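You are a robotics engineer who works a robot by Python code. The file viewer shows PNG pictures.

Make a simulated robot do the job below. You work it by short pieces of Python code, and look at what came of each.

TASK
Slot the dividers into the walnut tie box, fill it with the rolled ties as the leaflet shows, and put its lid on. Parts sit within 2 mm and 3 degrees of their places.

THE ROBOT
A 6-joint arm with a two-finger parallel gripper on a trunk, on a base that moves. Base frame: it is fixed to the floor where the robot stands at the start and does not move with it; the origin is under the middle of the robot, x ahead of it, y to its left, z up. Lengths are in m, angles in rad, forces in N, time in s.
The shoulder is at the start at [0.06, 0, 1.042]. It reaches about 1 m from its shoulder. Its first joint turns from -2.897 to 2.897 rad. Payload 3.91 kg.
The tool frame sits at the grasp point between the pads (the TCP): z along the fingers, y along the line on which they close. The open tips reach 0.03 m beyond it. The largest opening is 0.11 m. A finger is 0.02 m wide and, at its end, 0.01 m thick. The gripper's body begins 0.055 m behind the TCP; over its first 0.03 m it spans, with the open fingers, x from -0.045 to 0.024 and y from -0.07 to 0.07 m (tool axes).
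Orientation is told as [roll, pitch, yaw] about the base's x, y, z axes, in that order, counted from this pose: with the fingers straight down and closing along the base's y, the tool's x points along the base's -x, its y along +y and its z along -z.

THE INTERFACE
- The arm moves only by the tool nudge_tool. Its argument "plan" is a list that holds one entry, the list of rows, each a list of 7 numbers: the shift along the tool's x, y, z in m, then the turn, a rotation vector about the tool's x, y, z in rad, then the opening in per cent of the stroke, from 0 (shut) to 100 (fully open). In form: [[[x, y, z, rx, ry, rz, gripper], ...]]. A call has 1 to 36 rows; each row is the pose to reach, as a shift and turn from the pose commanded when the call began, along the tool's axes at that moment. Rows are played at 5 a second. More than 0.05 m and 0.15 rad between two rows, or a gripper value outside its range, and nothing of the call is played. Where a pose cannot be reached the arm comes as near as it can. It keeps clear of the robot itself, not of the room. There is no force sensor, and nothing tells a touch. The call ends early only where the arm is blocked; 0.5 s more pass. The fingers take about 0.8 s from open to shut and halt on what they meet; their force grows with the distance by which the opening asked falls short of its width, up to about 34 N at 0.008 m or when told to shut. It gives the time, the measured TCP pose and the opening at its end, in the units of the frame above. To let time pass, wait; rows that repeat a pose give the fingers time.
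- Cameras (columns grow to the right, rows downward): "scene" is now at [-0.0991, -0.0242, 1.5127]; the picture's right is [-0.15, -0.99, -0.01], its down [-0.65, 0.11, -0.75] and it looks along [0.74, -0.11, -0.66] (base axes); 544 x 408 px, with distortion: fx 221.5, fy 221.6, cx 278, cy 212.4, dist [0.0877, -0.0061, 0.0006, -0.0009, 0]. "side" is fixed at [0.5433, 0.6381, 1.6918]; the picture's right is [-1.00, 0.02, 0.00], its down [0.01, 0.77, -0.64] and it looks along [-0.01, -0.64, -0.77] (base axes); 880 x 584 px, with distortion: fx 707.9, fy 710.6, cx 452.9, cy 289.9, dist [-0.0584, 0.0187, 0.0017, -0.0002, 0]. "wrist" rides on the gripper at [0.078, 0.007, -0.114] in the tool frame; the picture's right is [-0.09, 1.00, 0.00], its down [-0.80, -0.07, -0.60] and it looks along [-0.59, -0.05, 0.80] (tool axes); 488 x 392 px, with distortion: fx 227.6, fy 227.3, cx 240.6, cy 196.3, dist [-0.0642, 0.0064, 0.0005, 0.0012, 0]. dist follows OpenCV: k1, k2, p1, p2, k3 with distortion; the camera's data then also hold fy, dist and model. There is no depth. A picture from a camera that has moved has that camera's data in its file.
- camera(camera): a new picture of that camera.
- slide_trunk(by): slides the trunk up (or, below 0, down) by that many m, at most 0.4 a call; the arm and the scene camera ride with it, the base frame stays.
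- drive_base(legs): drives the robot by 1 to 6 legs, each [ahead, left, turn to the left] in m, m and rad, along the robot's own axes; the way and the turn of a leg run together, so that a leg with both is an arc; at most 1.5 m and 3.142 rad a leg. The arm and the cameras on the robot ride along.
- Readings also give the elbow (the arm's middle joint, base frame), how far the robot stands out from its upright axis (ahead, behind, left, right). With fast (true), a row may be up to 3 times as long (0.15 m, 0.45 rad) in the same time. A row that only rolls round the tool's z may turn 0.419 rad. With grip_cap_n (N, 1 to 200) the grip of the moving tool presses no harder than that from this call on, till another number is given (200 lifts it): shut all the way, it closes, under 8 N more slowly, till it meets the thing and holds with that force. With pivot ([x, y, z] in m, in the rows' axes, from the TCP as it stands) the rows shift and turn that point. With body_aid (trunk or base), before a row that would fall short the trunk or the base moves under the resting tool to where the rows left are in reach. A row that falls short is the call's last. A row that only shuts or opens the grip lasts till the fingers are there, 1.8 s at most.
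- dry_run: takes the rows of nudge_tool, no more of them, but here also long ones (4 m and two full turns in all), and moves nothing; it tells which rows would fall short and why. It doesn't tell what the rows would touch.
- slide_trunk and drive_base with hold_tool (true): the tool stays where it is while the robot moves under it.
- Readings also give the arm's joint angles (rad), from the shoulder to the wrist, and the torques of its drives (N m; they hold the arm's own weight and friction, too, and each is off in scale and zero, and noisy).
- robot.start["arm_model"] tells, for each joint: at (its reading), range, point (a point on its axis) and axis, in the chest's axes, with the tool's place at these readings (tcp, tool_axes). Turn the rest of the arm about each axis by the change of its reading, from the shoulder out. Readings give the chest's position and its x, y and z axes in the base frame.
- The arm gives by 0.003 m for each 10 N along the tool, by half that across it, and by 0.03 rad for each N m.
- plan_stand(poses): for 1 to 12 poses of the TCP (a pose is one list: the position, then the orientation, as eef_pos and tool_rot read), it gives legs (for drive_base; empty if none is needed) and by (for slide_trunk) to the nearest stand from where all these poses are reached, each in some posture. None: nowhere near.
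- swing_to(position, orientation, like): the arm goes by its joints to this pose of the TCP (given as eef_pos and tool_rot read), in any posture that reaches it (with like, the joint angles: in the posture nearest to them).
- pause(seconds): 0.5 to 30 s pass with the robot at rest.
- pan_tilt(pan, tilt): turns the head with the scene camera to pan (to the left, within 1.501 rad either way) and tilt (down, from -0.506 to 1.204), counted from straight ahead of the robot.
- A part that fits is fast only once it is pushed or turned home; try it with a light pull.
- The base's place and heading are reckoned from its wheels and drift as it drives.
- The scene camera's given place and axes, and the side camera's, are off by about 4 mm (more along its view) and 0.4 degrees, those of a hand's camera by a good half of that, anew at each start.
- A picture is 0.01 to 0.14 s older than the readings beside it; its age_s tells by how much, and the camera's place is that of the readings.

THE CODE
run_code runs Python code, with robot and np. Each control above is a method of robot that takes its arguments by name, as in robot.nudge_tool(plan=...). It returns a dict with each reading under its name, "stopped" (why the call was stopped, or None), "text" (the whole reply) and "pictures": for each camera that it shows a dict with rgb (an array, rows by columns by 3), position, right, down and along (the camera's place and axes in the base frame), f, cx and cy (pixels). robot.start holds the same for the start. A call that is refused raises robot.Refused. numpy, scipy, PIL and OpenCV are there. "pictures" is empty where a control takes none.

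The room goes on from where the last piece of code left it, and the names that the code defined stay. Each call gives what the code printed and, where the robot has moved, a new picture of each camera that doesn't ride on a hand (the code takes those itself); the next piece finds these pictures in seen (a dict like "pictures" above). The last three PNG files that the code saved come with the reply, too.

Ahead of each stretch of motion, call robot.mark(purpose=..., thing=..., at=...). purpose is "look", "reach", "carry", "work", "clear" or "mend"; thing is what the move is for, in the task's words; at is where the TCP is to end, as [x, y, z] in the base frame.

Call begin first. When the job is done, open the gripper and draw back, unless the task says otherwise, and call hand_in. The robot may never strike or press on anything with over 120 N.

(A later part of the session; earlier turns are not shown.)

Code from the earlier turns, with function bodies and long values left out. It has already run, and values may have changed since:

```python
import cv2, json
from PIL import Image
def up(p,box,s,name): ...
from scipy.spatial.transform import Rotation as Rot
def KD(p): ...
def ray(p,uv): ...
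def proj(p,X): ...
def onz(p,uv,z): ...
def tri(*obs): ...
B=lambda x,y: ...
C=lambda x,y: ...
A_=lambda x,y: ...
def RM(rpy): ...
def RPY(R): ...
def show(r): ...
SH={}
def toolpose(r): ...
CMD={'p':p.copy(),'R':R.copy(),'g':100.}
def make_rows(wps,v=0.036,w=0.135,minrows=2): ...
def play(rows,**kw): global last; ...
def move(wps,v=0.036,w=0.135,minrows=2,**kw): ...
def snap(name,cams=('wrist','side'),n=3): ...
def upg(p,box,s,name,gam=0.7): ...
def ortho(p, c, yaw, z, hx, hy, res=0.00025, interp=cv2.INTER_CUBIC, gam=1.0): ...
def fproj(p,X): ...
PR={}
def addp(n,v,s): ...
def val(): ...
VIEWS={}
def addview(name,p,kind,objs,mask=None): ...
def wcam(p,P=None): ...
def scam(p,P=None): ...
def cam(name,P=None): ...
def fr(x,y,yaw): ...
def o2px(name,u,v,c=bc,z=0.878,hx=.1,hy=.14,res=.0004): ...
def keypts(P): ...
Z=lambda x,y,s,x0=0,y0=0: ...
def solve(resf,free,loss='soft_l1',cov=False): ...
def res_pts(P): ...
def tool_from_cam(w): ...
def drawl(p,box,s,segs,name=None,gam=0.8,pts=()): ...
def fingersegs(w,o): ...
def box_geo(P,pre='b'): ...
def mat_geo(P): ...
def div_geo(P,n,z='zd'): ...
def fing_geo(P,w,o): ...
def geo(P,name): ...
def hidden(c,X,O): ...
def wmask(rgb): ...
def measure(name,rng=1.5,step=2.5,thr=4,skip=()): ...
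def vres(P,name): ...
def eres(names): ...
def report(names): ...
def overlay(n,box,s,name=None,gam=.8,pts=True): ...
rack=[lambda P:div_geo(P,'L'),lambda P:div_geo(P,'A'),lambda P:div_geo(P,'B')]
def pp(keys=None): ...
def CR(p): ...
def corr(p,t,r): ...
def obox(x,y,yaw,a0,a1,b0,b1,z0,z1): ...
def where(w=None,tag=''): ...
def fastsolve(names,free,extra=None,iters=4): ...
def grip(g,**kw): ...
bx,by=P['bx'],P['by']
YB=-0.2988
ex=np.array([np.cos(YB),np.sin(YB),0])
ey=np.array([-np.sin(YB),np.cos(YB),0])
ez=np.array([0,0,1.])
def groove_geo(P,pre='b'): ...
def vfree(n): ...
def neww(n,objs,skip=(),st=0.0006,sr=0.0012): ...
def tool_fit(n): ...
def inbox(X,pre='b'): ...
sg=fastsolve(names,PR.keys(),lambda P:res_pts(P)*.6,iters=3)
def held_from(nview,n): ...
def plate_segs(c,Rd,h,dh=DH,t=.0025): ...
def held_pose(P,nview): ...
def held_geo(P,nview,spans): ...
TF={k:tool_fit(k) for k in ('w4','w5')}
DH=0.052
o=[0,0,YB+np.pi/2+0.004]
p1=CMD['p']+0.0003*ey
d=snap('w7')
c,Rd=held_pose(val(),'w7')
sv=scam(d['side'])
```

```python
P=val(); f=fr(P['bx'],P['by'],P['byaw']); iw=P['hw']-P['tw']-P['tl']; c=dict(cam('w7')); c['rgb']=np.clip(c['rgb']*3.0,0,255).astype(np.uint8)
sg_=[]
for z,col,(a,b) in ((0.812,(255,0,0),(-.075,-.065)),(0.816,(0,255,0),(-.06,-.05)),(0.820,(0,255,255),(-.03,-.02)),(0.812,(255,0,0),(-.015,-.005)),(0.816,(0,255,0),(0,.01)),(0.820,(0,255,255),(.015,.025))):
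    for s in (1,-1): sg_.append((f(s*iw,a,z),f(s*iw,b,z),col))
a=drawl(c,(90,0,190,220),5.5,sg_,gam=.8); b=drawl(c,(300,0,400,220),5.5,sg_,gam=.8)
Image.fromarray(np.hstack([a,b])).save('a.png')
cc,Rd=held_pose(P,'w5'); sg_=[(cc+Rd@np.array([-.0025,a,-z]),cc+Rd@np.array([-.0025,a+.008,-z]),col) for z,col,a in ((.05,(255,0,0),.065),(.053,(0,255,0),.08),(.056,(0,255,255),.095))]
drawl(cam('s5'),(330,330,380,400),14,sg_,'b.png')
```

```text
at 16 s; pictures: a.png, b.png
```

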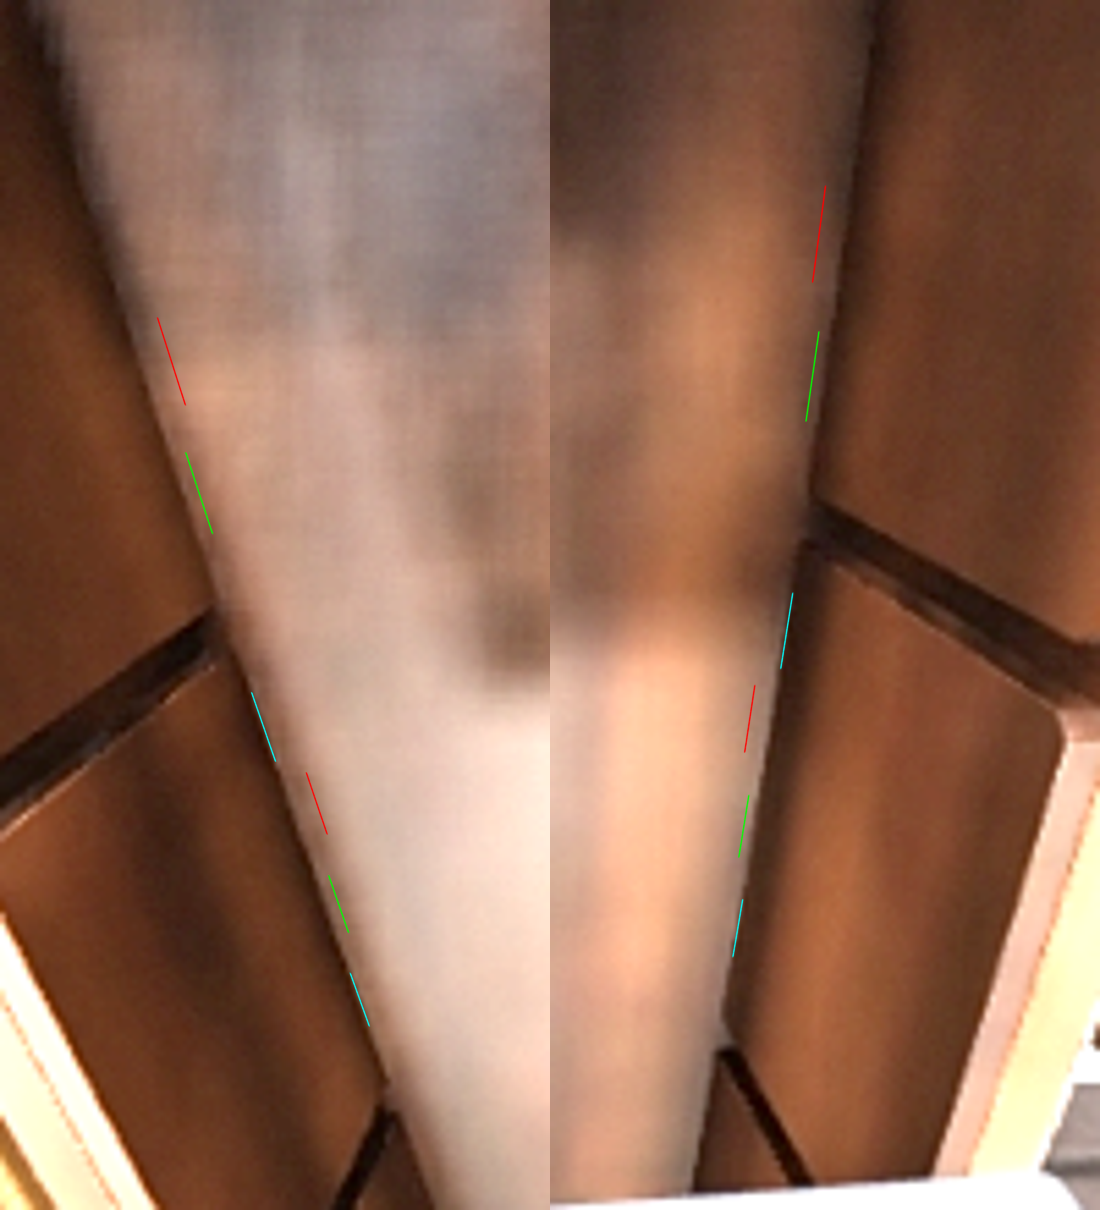

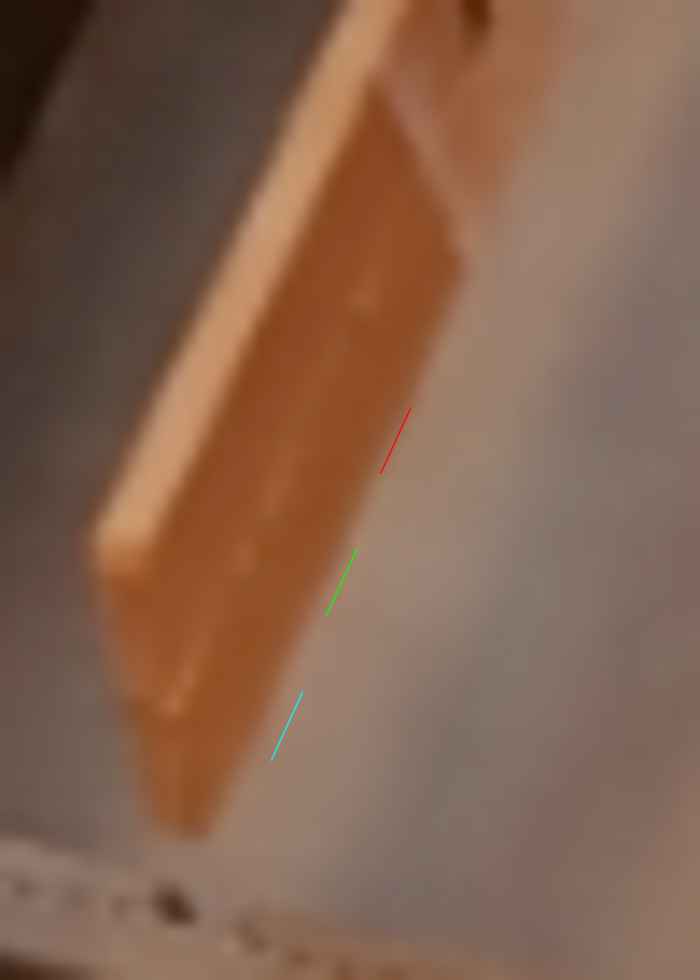

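```python
DH=0.05; PR['dh'][0]=PR['dh'][1]=0.05; PR['zf'][0]=PR['zf'][1]=0.8195; PR['zf'][2]=0.0005
P=val()
robot.mark(purpose='clear',thing='long divider',at=[bx,by,0.93])
r=grip(18)
o=[0,0,YB+np.pi/2]; p0=CMD['p'].copy()
gA=np.array([P['Ax'],P['Ay'],0.875])-0.020*ey
robot.mark(purpose='reach',thing='short divider',at=gA.tolist())
H=lambda p,z:np.array([p[0],p[1],z])
r=move([(H(p0,0.905),o,18,0.025),(H(p0+0.02*ex,0.938),o,20),(H((p0+gA)/2,0.952),o,20),(H(gA-0.012*ex,0.938),o,20),(H(gA,0.91),o,20,0.025),(gA,o,20,0.018)],v=0.04)
d=snap('w8'); where(d['wrist'])
neww('w8',[box_geo,mat_geo]+rack[1:],skip=('f',))
for rng in (2.5,1.2): measure('w8',rng,thr=2); fastsolve(['w8'],vfree('w8'))
report(['w8']); print([round(PR[k][0],4) for k in vfree('w8')])
hc,hR=held_from('w8','A'); print(hc,'\n',hR)
overlay('w8',(0,0,488,240),3,'a.png',pts=False); up(d['side'],(170,180,470,450),4,'b.png')
```

```text
rows 1 stopped None pos [0.6375, 0.0292, 0.8646] rot [0.002, 0.002, 1.27] grip 0.0194 err mm [ 1.19  1.51 -1.4 ] rot err [-0.0013  0.0025 -0.006 ] tq [-1.17, -16.0, -1.02, -3.79, -0.45, 0.11, 0.02]
rows 12 stopped None pos [0.8374, -0.0539, 0.8756] rot [0.0, 0.0, 1.27] grip 0.0222 err mm [ 0.24 -0.18  0.6 ] rot err [ 0.    -0.    -0.002] tq [-1.32, -23.81, -0.99, -6.63, -0.79, 0.1, 0.02]
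 tool by cam [ 0.8386 -0.0528  0.8759] [0.0009 0.0013 1.2726] minus cmd mm [1.42 0.88 0.89] rot [-0.001   0.0012  0.0006]
w8 rms 0.27 Ae-1:-0.06(2) At-10:0.30(20) At10:0.08(38) Be-1:-0.16(2) Bt-10:0.01(38) Bt10:0.16(38) iB1:0.09(35) iL1:0.11(3) miB:-0.46(6) moB:-0.15(7) oB:-0.31(23) oL:0.32(7)
[np.float64(0.0002), np.float64(-0.0007), np.float64(0.0004), np.float64(0.0013), np.float64(0.0004), np.float64(-0.0001)]
[-0.0192  0.0008  0.0013] 
 [[ 0.     -1.      0.0026]
 [-1.     -0.      0.0013]
 [-0.0013 -0.0026 -1.    ]]
at 21 s; pictures: scene, side, a.png, b.png
```

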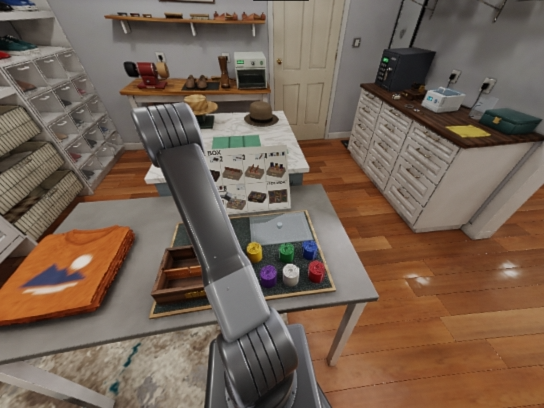

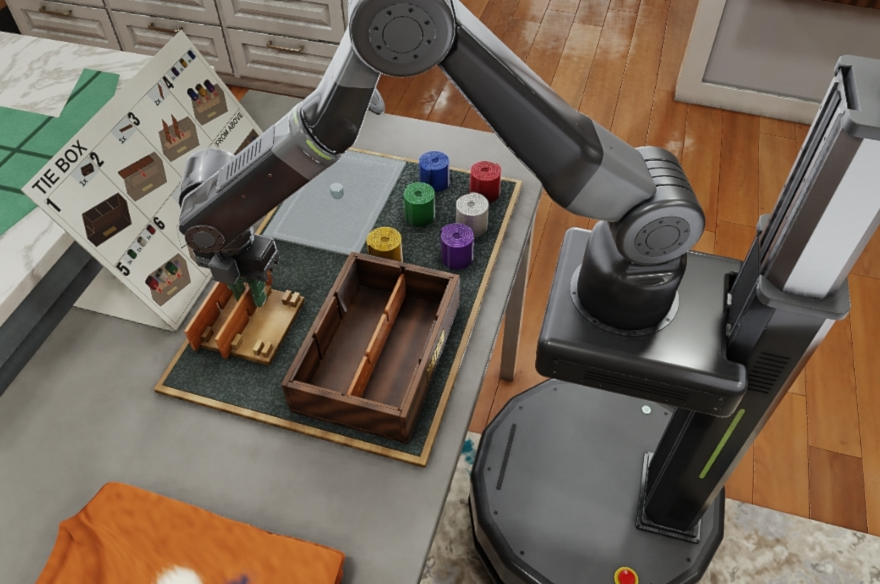

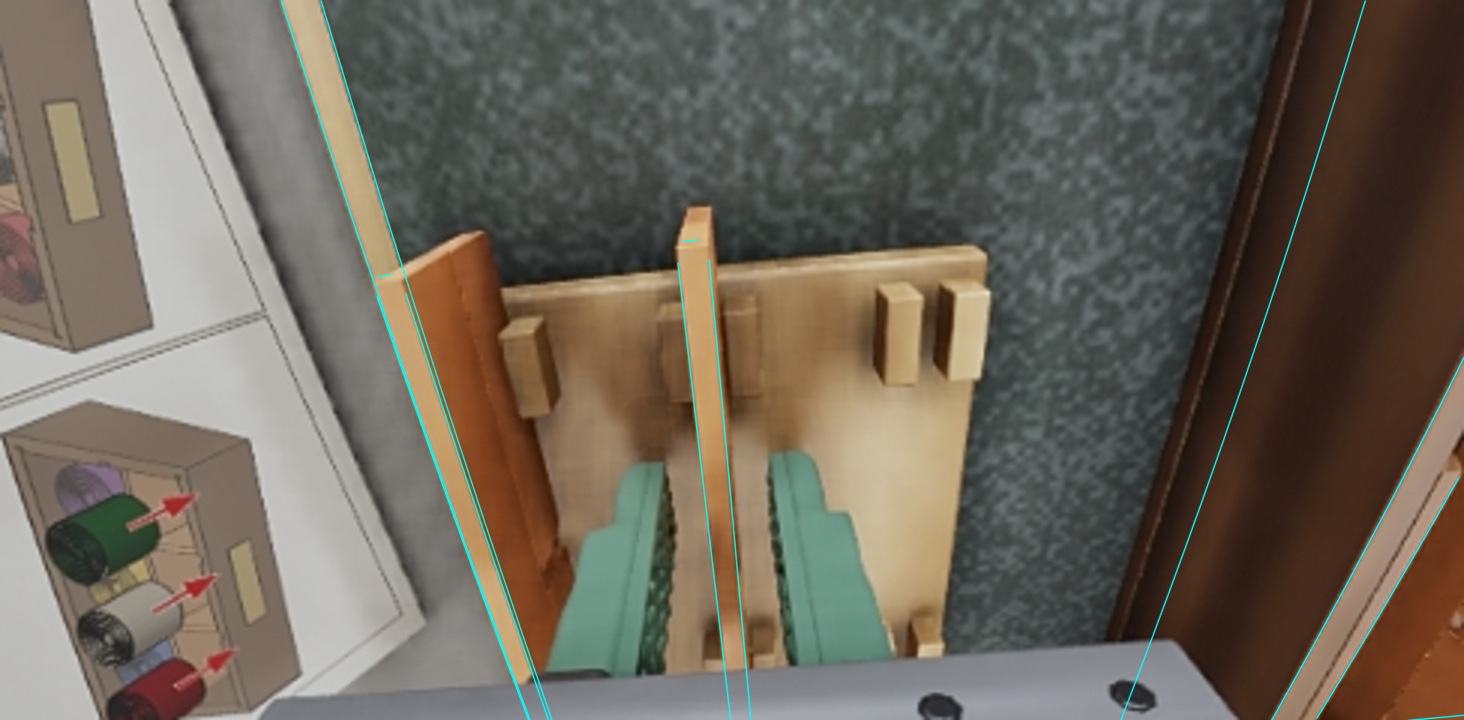

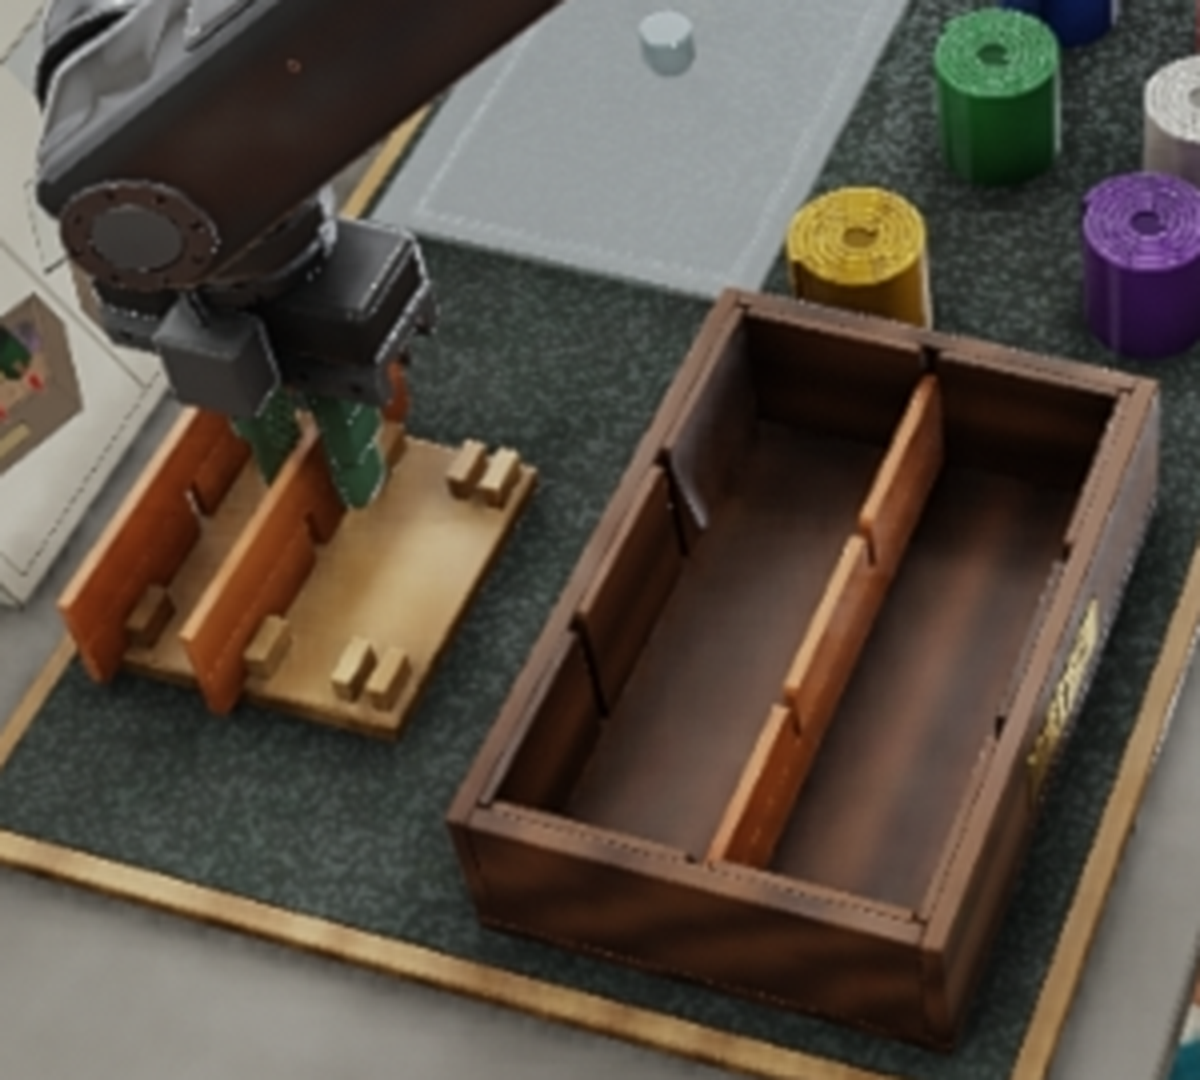

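```python
r=grip(0); d=snap('w9'); where(d['wrist'])
assert 0.003<r['grip_width']<0.006
GY=0.0394; bcen=np.array([bx,by,0.])
def carry_short(side,off):
    p0=CMD['p'].copy(); tgt=H(bcen+off*ex+side*GY*ey,0.943)-0.0005*ex
    robot.mark(purpose='carry',thing='short divider',at=H(tgt,0.871).tolist())
    oo=lambda a:[0,0,YB+a]; u=tgt-p0; u[2]=0
    return move([(H(p0,0.905),oo(np.pi/2),0,0.02),(H(p0+0.02*u,0.948),oo(np.pi/2-0.03),0),(H(p0+0.5*u,0.972),oo(0.75),0),(H(p0+0.97*u,0.957),oo(0.06),0),(tgt,oo(0),0,0.015)],v=0.034,w=0.14)
r=carry_short(+1,-0.0192)
d=snap('w10'); where(d['wrist'])
a=drawl(wcam(SH['w9']['wrist']),(205,55,260,125),12,[]); b=drawl(wcam(d['wrist']),(205,55,260,125),12,[]); Image.fromarray(np.hstack([a,b])).save('a.png')
up(d['wrist'],(0,0,488,240),3,'b.png'); up(d['side'],(270,200,470,450),5,'c.png')
```

```text
rows 1 stopped None pos [0.8372, -0.054, 0.8751] rot [0.002, 0.002, 1.27] grip 0.0046 err mm [ 0.04 -0.28  0.1 ] rot err [-0.0013  0.0025 -0.002 ] tq [-1.06, -23.23, -1.05, -5.95, -0.82, 0.0, 0.02]
 tool by cam [ 0.8384 -0.053   0.8753] [0.0016 0.0029 1.273 ] minus cmd mm [1.27 0.75 0.27] rot [-0.0023  0.0023  0.001 ]
rows 19 stopped None pos [0.6286, 0.0727, 0.9473] rot [0.005, -0.005, -0.298] grip 0.0038 err mm [-1.57  0.74  4.3 ] rot err [ 0.0033 -0.0062  0.0008] tq [-0.73, -14.6, -1.1, -5.62, -0.81, -0.05, -0.08]
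 tool by cam [0.6292 0.072  0.9477] [ 0.0054 -0.0035 -0.298 ] minus cmd mm [-0.92 -0.    4.74] rot [ 0.0041 -0.005   0.0008]
at 26 s; pictures: scene, side, a.png, b.png, c.png
```

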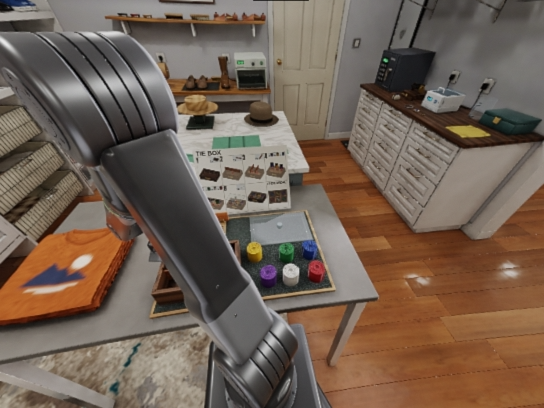

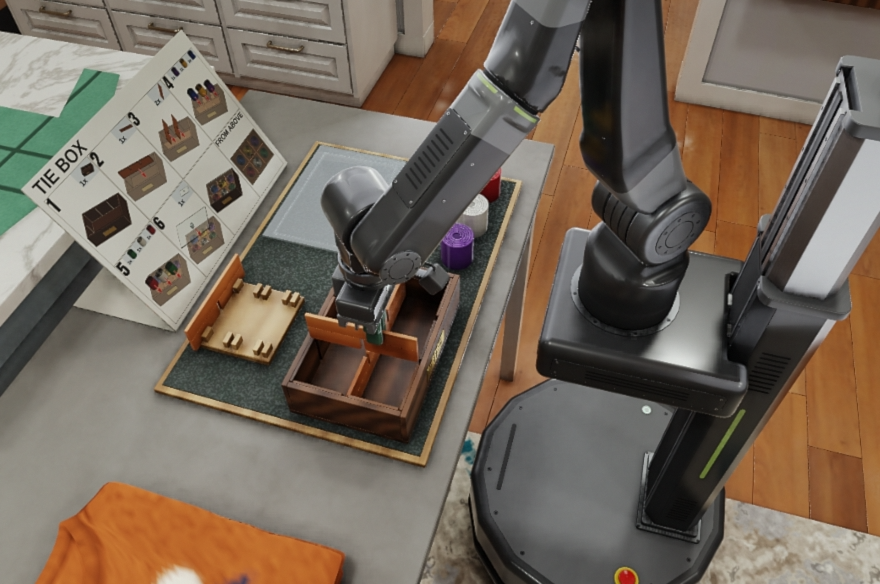

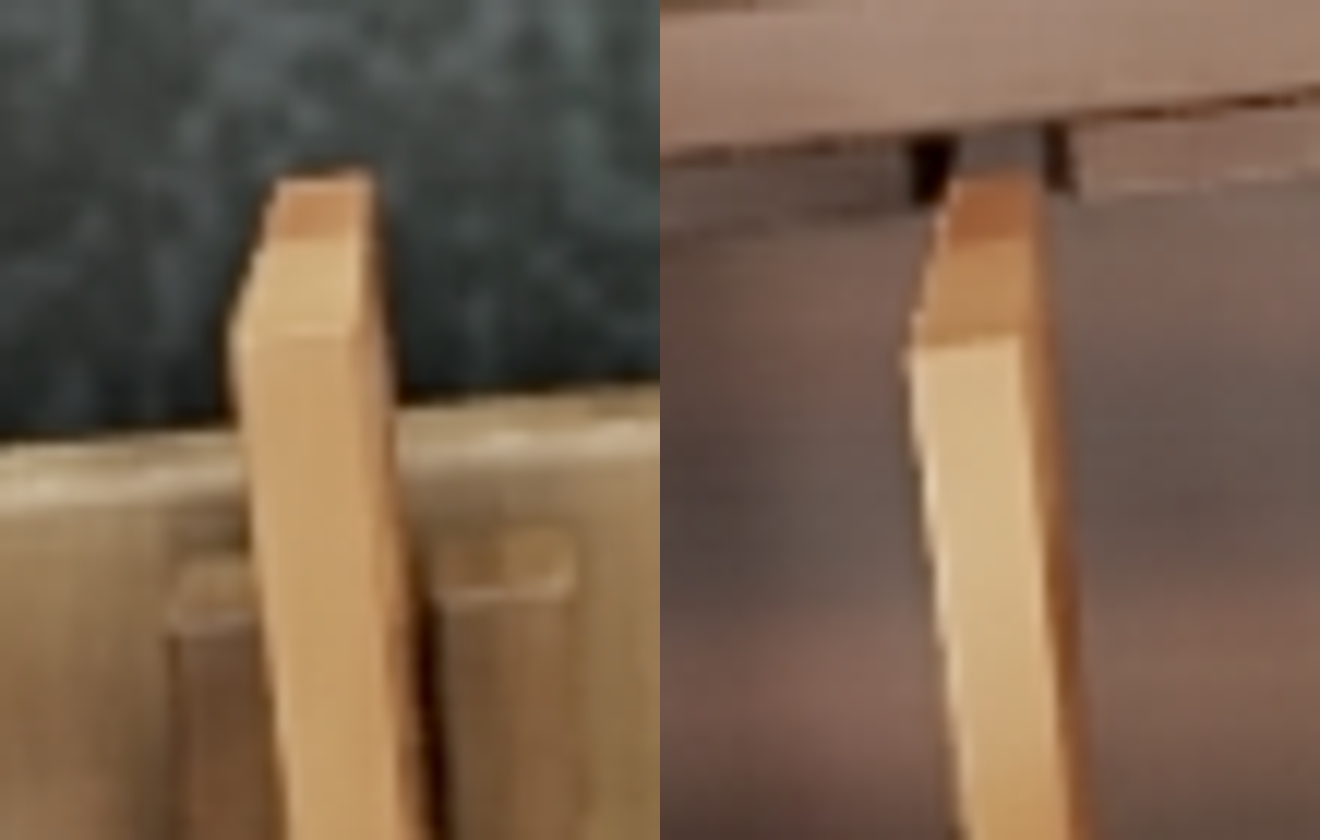

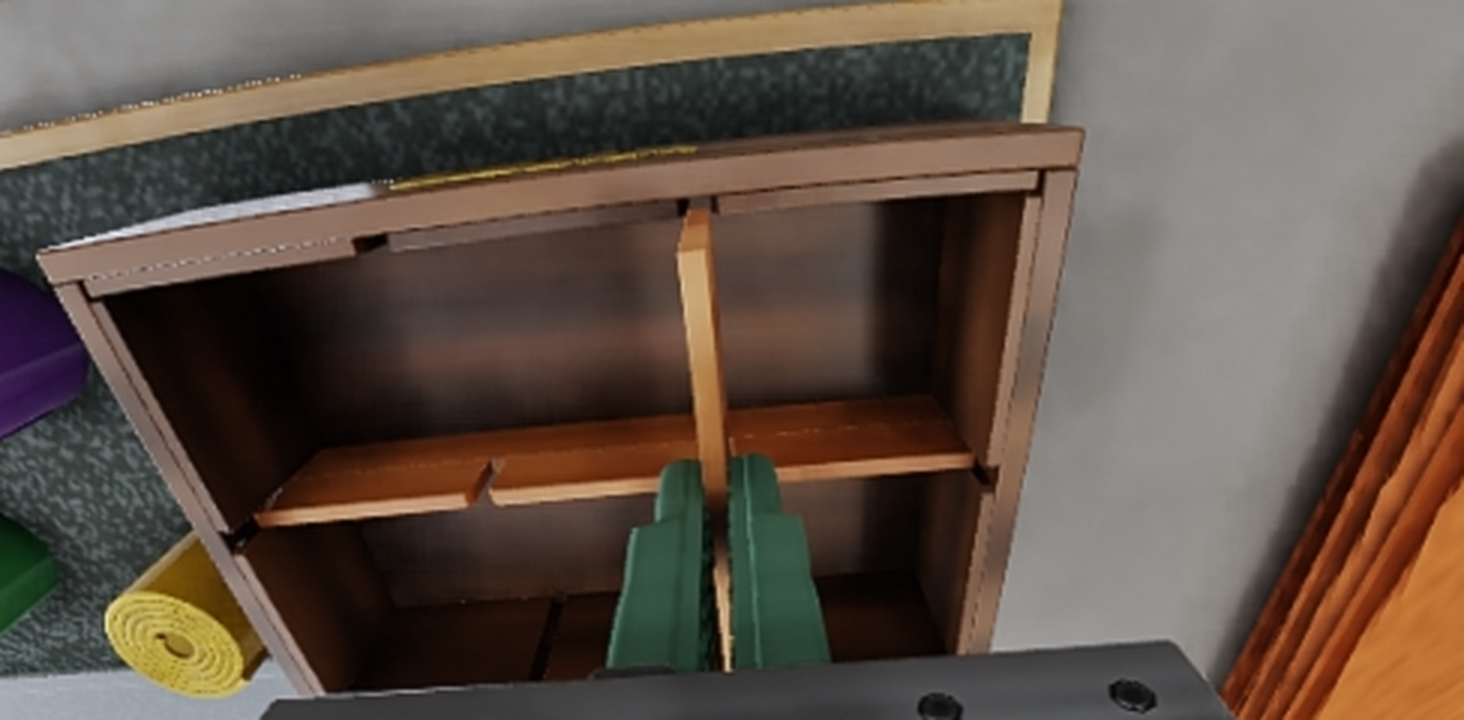

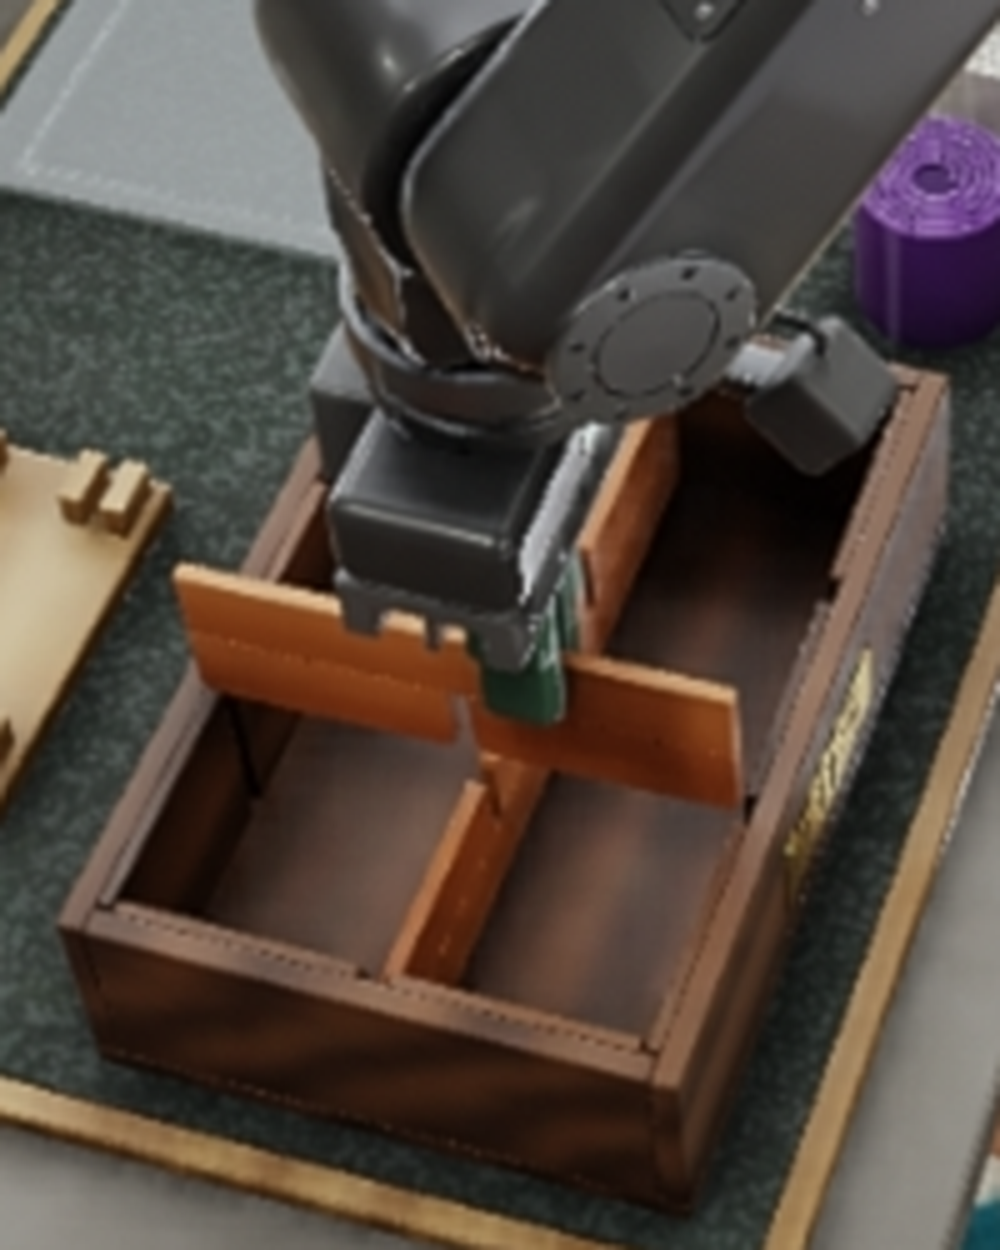

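```python
for n,v,s in (('Kx',bx,.002),('Ky',by,.002),('Kyaw',YB,.005),('zk',0.8695,.002)): addp(n,v,s)
def long_in_box(P):
    Q=dict(P); Q.update(Lx=P['Kx'],Ly=P['Ky'],Lyaw=P['Kyaw']); return div_geo(Q,'L','zk')
def S_pose(P):
    f=fr(P['bx'],P['by'],P['byaw']); R=Rot.from_euler('z',P['byaw']).as_matrix()@cv2.Rodrigues(np.array([P['Sa'],P['Sb'],P['Sc']]))[0]
    return f(P['Sx'],P['Sy'],P['Sz']),R
def S_geo(P,kind):
    c,R=S_pose(P); q=lambda a,b,z:c+R@np.array([a,b,z]); h=P['Sh2']; t=.0025
    if kind=='w':
        E={'St1':(q(-h+.002,t,0),q(-.04,t,0)),'St-1':(q(-h+.002,-t,0),q(-.04,-t,0)),'Se':(q(-h,-.0012,0),q(-h,.0012,0))}
    else:
        E={'Sf':(q(-h,t,-.004),q(-h,t,-.04)),'Sb':(q(h,0,-.004),q(h,0,-.035)),'Sb':(q(h,t,-.004),q(h,t,-.035)),'Sf':(q(-h,-t,-.004),q(-h,-t,-.035)),
           'Stf':(q(-h+.003,-t,0),q(-.04,-t,0)),'Stb':(q(.045,-t,0),q(h-.003,-t,0)),'Stf2':(q(-h+.003,t,0),q(-.04,t,0)),'Stb2':(q(.045,t,0),q(h-.003,t,0)),
           'Sbf':(q(-h+.008,t,-DH),q(-.025,t,-DH)),'Sbb':(q(.008,t,-DH),q(h-.008,t,-DH))}
    return E,[]
def fit_short(n,hc,hR,showfit=True):
    global sg
    neww(n,[box_geo,groove_geo,mat_geo,long_in_box],skip=('f',))
    m=VIEWS[n]['mask'].astype(np.uint8); cv2.fillPoly(m,[np.array([[222,62],[243,60],[252,215],[230,215]])],1); VIEWS[n]['mask']=m>0
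    for rng in (2.5,1.2): measure(n,rng,thr=2); fastsolve([n],vfree(n)+['Kx','Ky','Kyaw','zk'])
    report([n]); print('view corr',[float(round(PR[k][0],4)) for k in vfree(n)]); print('long divider in box',inbox([PR['Kx'][0],PR['Ky'][0],PR['zk'][0]])*1e3,PR['Kyaw'][0]-PR['byaw'][0])
    p,R=tool_fit(n); c=inbox(p+R@np.array([hc[0],0,hc[2]])); Rb=Rot.from_euler('z',PR['byaw'][0]).as_matrix()
    a=hR[:,1].copy(); a[1]=0; a/=np.linalg.norm(a); Rd=Rb.T@R@np.stack([a,[0,1,0],np.cross(a,[0,1,0])],1); rv=Rot.from_matrix(Rd).as_rotvec()
    print('predicted',c*1e3,rv)
    for k,v,s in zip(('Sx','Sy','Sz','Sa','Sb','Sc'),np.r_[c,rv],(.001,.0003,.0006,.002,.006,.003)): addp(k,v,s)
    addp('Sh2',0.0785,0.0008)
    VIEWS[n+'h']=dict(p=VIEWS[n]['p'],kind='w',objs=[lambda P:S_geo(P,'w')],mask=None)
    for k in vfree(n): addp(k.replace(n,n+'h'),PR[k][0],1e-5)
    addview(n+'s',SH[n]['side'],'s',[lambda P:S_geo(P,'s')])
    fr_=['Sx','Sy','Sz','Sa','Sb','Sc','Sh2']
    for rng in (3,1.5,1.2):
        measure(n+'h',rng,thr=2); measure(n+'s',min(rng,1.5),thr=2); sg=fastsolve([n+'h',n+'s'],fr_)
    report([n+'h',n+'s']); pp(fr_)
    c,R=S_pose(val())
    for e in (1,-1): print('end',e,'bottom',inbox(c+R@[e*.0785,0,-DH])*1e3)
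    print('notch',inbox(c+R@[0,0,-DH])*1e3)
    u=fproj(cam(n+'s'),c)[0].astype(int)
    overlay(n+'s',(u[0]-70,u[1]-35,u[0]+75,u[1]+60),9,'a.png'); overlay(n+'h',(205,40,260,150),9,'b.png')
neww('w9',[box_geo,mat_geo]+rack[2:],skip=('f',))
for rng in (2.5,1.2): measure('w9',rng,thr=2); fastsolve(['w9'],vfree('w9'))
hc,hR=held_from('w9','A'); print(hc)
fit_short('w10',hc,hR)
```

```text
[-0.0195  0.0006  0.0007]
w10 rms 0.31 Lt-10:0.12(26) Lt-11:0.07(21) Lt-12:0.03(25) Lt10:-0.16(26) Lt11:-0.05(19) Lt12:-0.08(24) g1-1-1:-0.24(9) g1-11:-0.31(6) ge-1-1:-0.23(12) ge-11:-0.02(2) ge1-1:0.21(8) ge11:0.12(1) iF0:-0.14(31) iF1:-0.06(35) iF2:0.14(36) iL0:0.03(33) iL1:-0.09(18) iR0:0.06(32) iR1:0.07(18) miF:-0.29(40) miL:0.31(4) miR:-0.44(13) moB:0.99(2) moF:0.26(29) moL:-0.21(5) moR:0.13(12) oF:-0.22(70) oL:0.20(59) oR:-0.07(58)
view corr [0.0001, -0.0004, 0.0006, 0.0004, 0.001, -0.0004]
long divider in box [ -0.243   -0.0566 870.2492] -0.001283160127731775
predicted [ -1.2218  39.2894 946.2753] [ 0.0059 -0.0073  0.0019]
w10h rms 0.40 Se:0.05(2) St-1:0.41(27) St1:-0.30(27)
w10s rms 0.67 Sbb:0.14(13) Sbf:-0.51(5) Sf:-1.18(3) Stb:-0.08(4) Stb2:0.33(2) Stf2:0.70(10)
Sx=-0.0009(0.6) Sy=0.0398(0.1) Sz=0.9449(0.3) Sa=0.0059(1.9) Sb=-0.0122(4.6) Sc=0.0011(2.2) Sh2=0.0783(0.6)
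end 1 bottom [ 78.2497  40.1316 895.8574]
end -1 bottom [-78.7385  39.9586 893.9424]
notch [ -0.2444  40.0451 894.8999]
at 26 s; pictures: a.png, b.png
```

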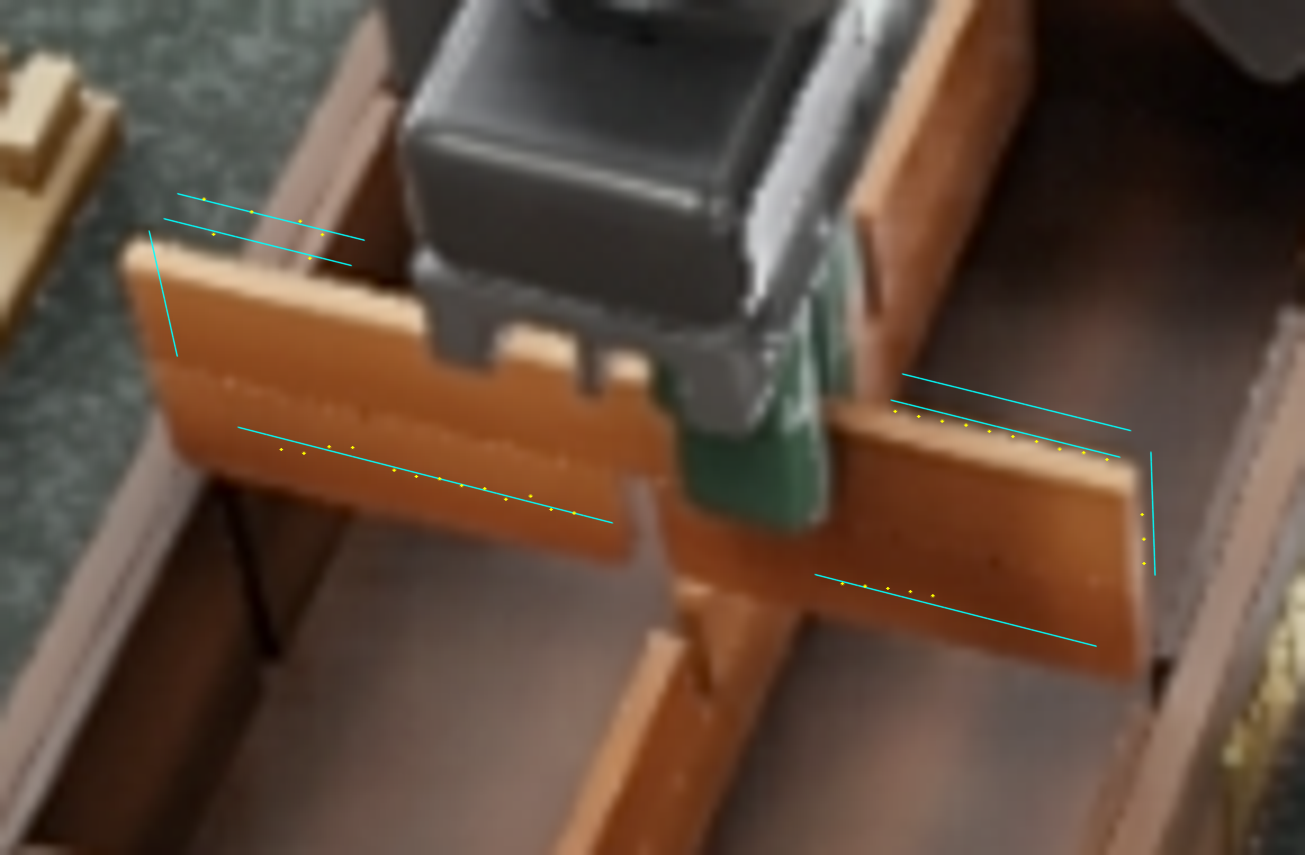

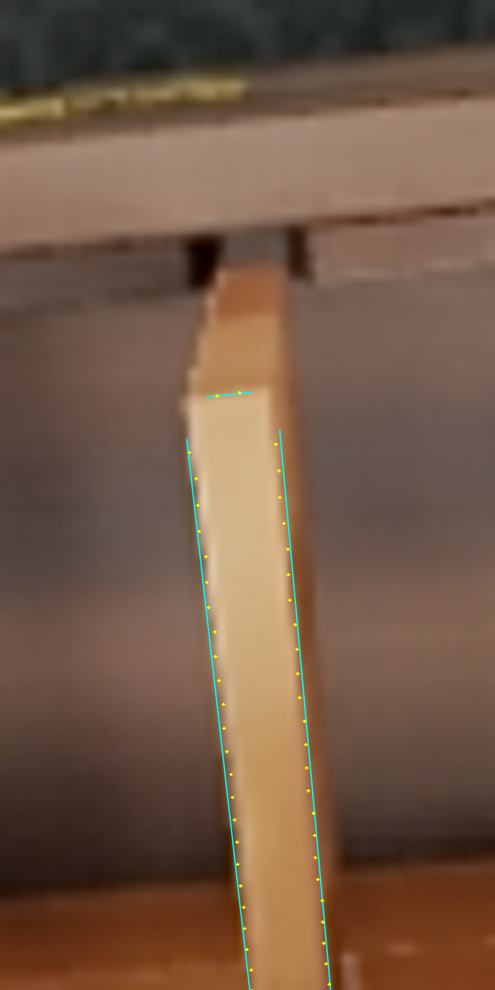

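```python
d2=snap('w10b'); where(d2['wrist']); where(SH['w10']['wrist'])
print(np.abs(d2['side']['rgb'].astype(int)-SH['w10']['side']['rgb']).max(), np.abs(d2['wrist']['rgb'].astype(int)-SH['w10']['wrist']['rgb']).max())
print({k:v for k,v in d2['side'].items() if k in('position','right','down','along')})
P=val(); sv=scam(d2['side'])
sgs=[v for k,v in box_geo(P)[0].items() if k[0] in 'oi']+[v+((255,255,0),) for v in S_geo(P,'s')[0].values()]+[s+((255,0,255),) for s in fingersegs(d2['wrist'],.004)]
drawl(sv,(270,270,470,450),6.5,sgs,'a.png')
a=SH['w10']['wrist']['rgb'];b=d2['wrist']['rgb']; Image.fromarray(np.vstack([a[:240],b[:240]])).resize((1220,1200),Image.BICUBIC).save('b.png')
```

```text
tool by cam [0.6292 0.072  0.9477] [ 0.0054 -0.0035 -0.298 ] minus cmd mm [-0.92 -0.    4.74] rot [ 0.0041 -0.005   0.0008]
 tool by cam [0.6292 0.072  0.9477] [ 0.0054 -0.0035 -0.298 ] minus cmd mm [-0.92 -0.    4.74] rot [ 0.0041 -0.005   0.0008]
3 3
{'position': array([0.5433, 0.6381, 1.6918]), 'right': array([-0.9998,  0.0182,  0.    ]), 'down': array([ 0.0139,  0.7662, -0.6425]), 'along': array([-0.0117, -0.6423, -0.7663])}
at 26 s; pictures: a.png, b.png
```

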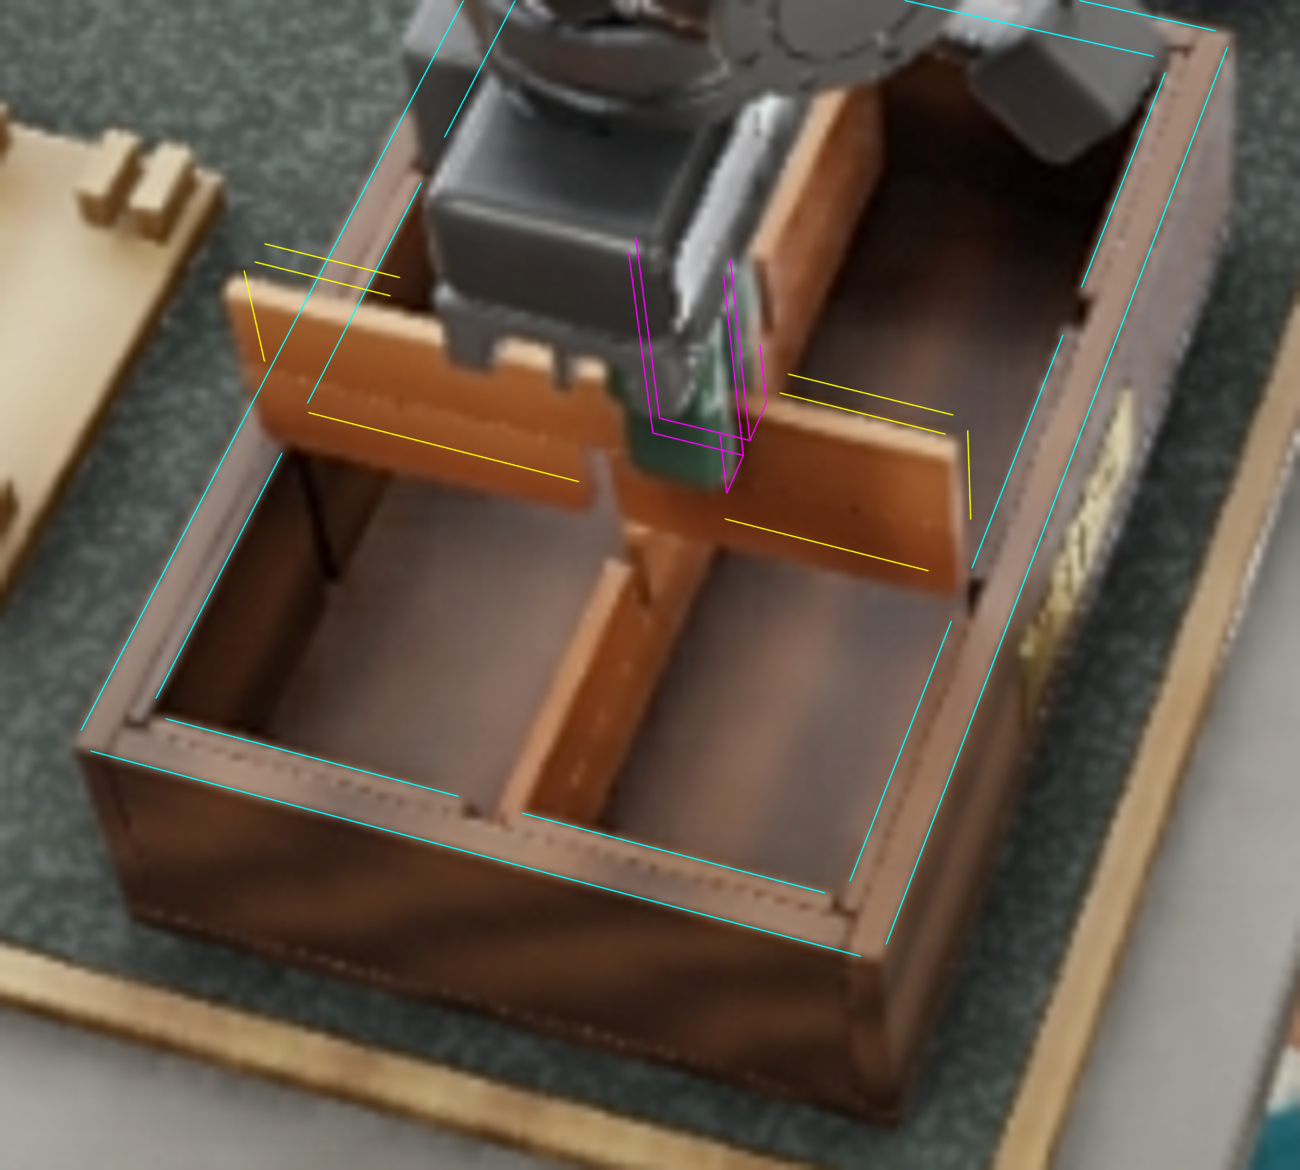

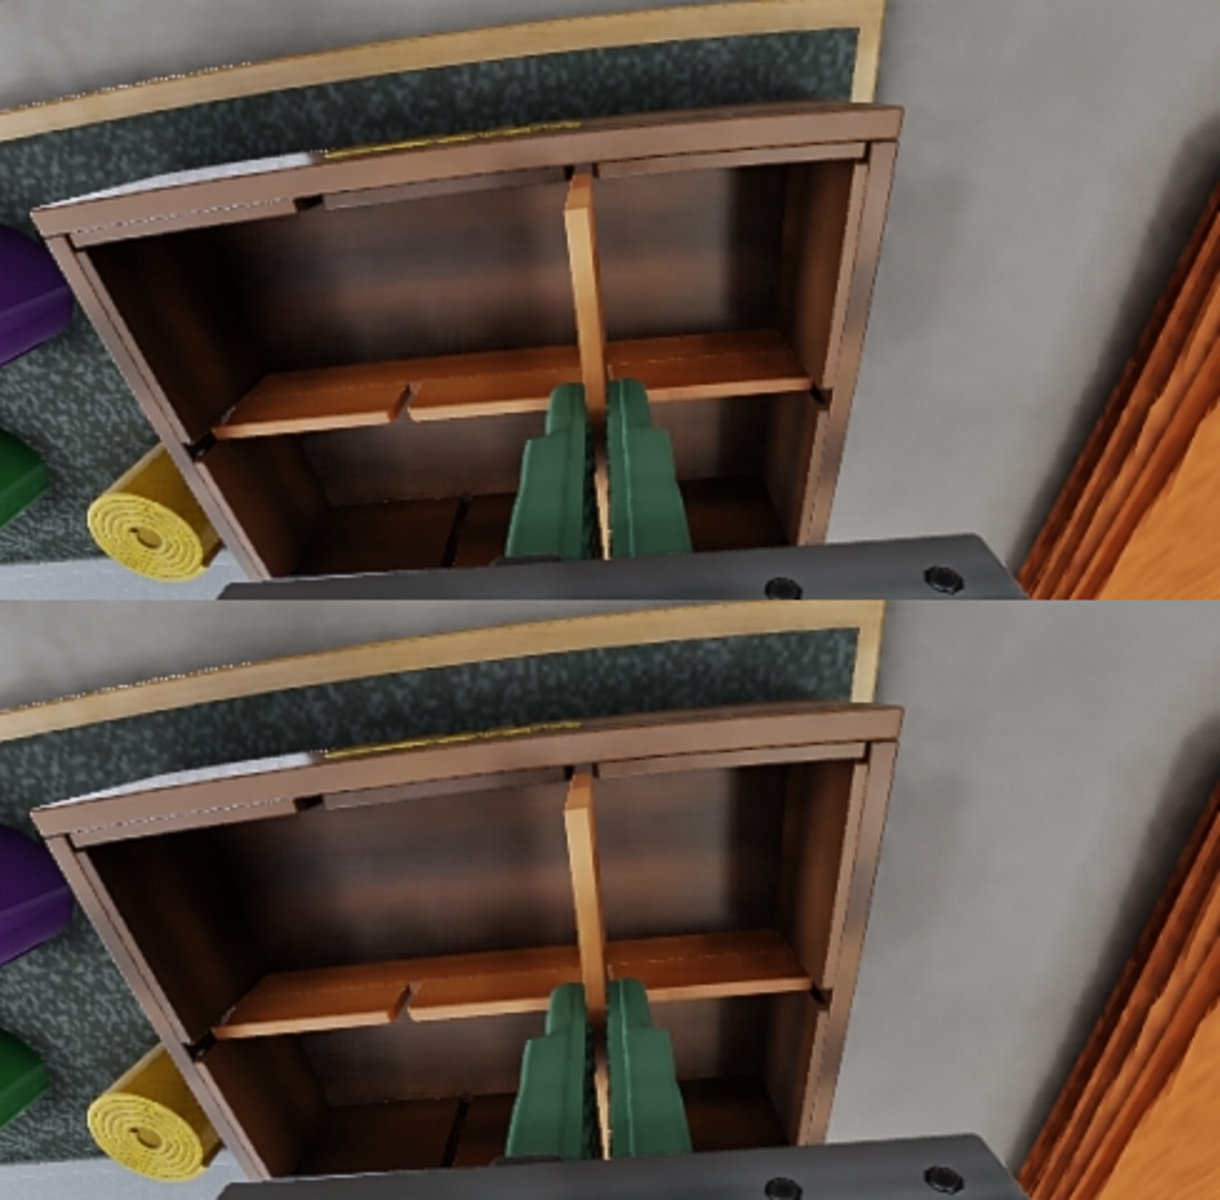

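```python
for k in SH: print(k,SH[k]['wrist']['age_s'],SH[k]['side']['age_s'],SH[k]['r'].get('clock'))
def bodysegs(w):
    p,R=tool_from_cam(w); q=lambda *a:p+R@np.array(a); S=[]
    for z in (-.055,-.085):
        cs=[q(-.024,-.07,z),q(.024,-.07,z),q(.024,.07,z),q(-.024,.07,z)]
        S+=[(cs[i],cs[(i+1)%4]) for i in range(4)]
    S.append((w['position'],w['position']+0.02*w['along'],(255,255,0)))
    return S
ims=[]
for k,o_ in (('w1',.031),('w5',.004),('w9',.004),('w10',.004)):
    sv=scam(SH[k]['side']); p,R=tool_from_cam(SH[k]['wrist']); u=fproj(sv,p)[0].astype(int)
    ims.append(drawl(sv,(u[0]-55,u[1]-70,u[0]+75,u[1]+35),5.5,bodysegs(SH[k]['wrist'])+[s+((255,0,255),) for s in fingersegs(SH[k]['wrist'],o_)],gam=.6))
Image.fromarray(np.vstack([np.hstack(ims[:2]),np.hstack(ims[2:])])).save('a.png')
```

```text
w0 0.027 0.048 None
w1 0.027 0.081 4.0
w2 0.032 0.086 7.3
w3 0.027 0.081 8.9
w4 0.023 0.077 9.9
w5 0.023 0.11 13.0
w6 0.042 0.062 14.3
w7 0.036 0.057 15.9
w8 0.04 0.094 20.8
w9 0.037 0.091 21.6
w10 0.019 0.107 25.9
w10b 0.019 0.107 25.9
at 26 s; pictures: a.png
```

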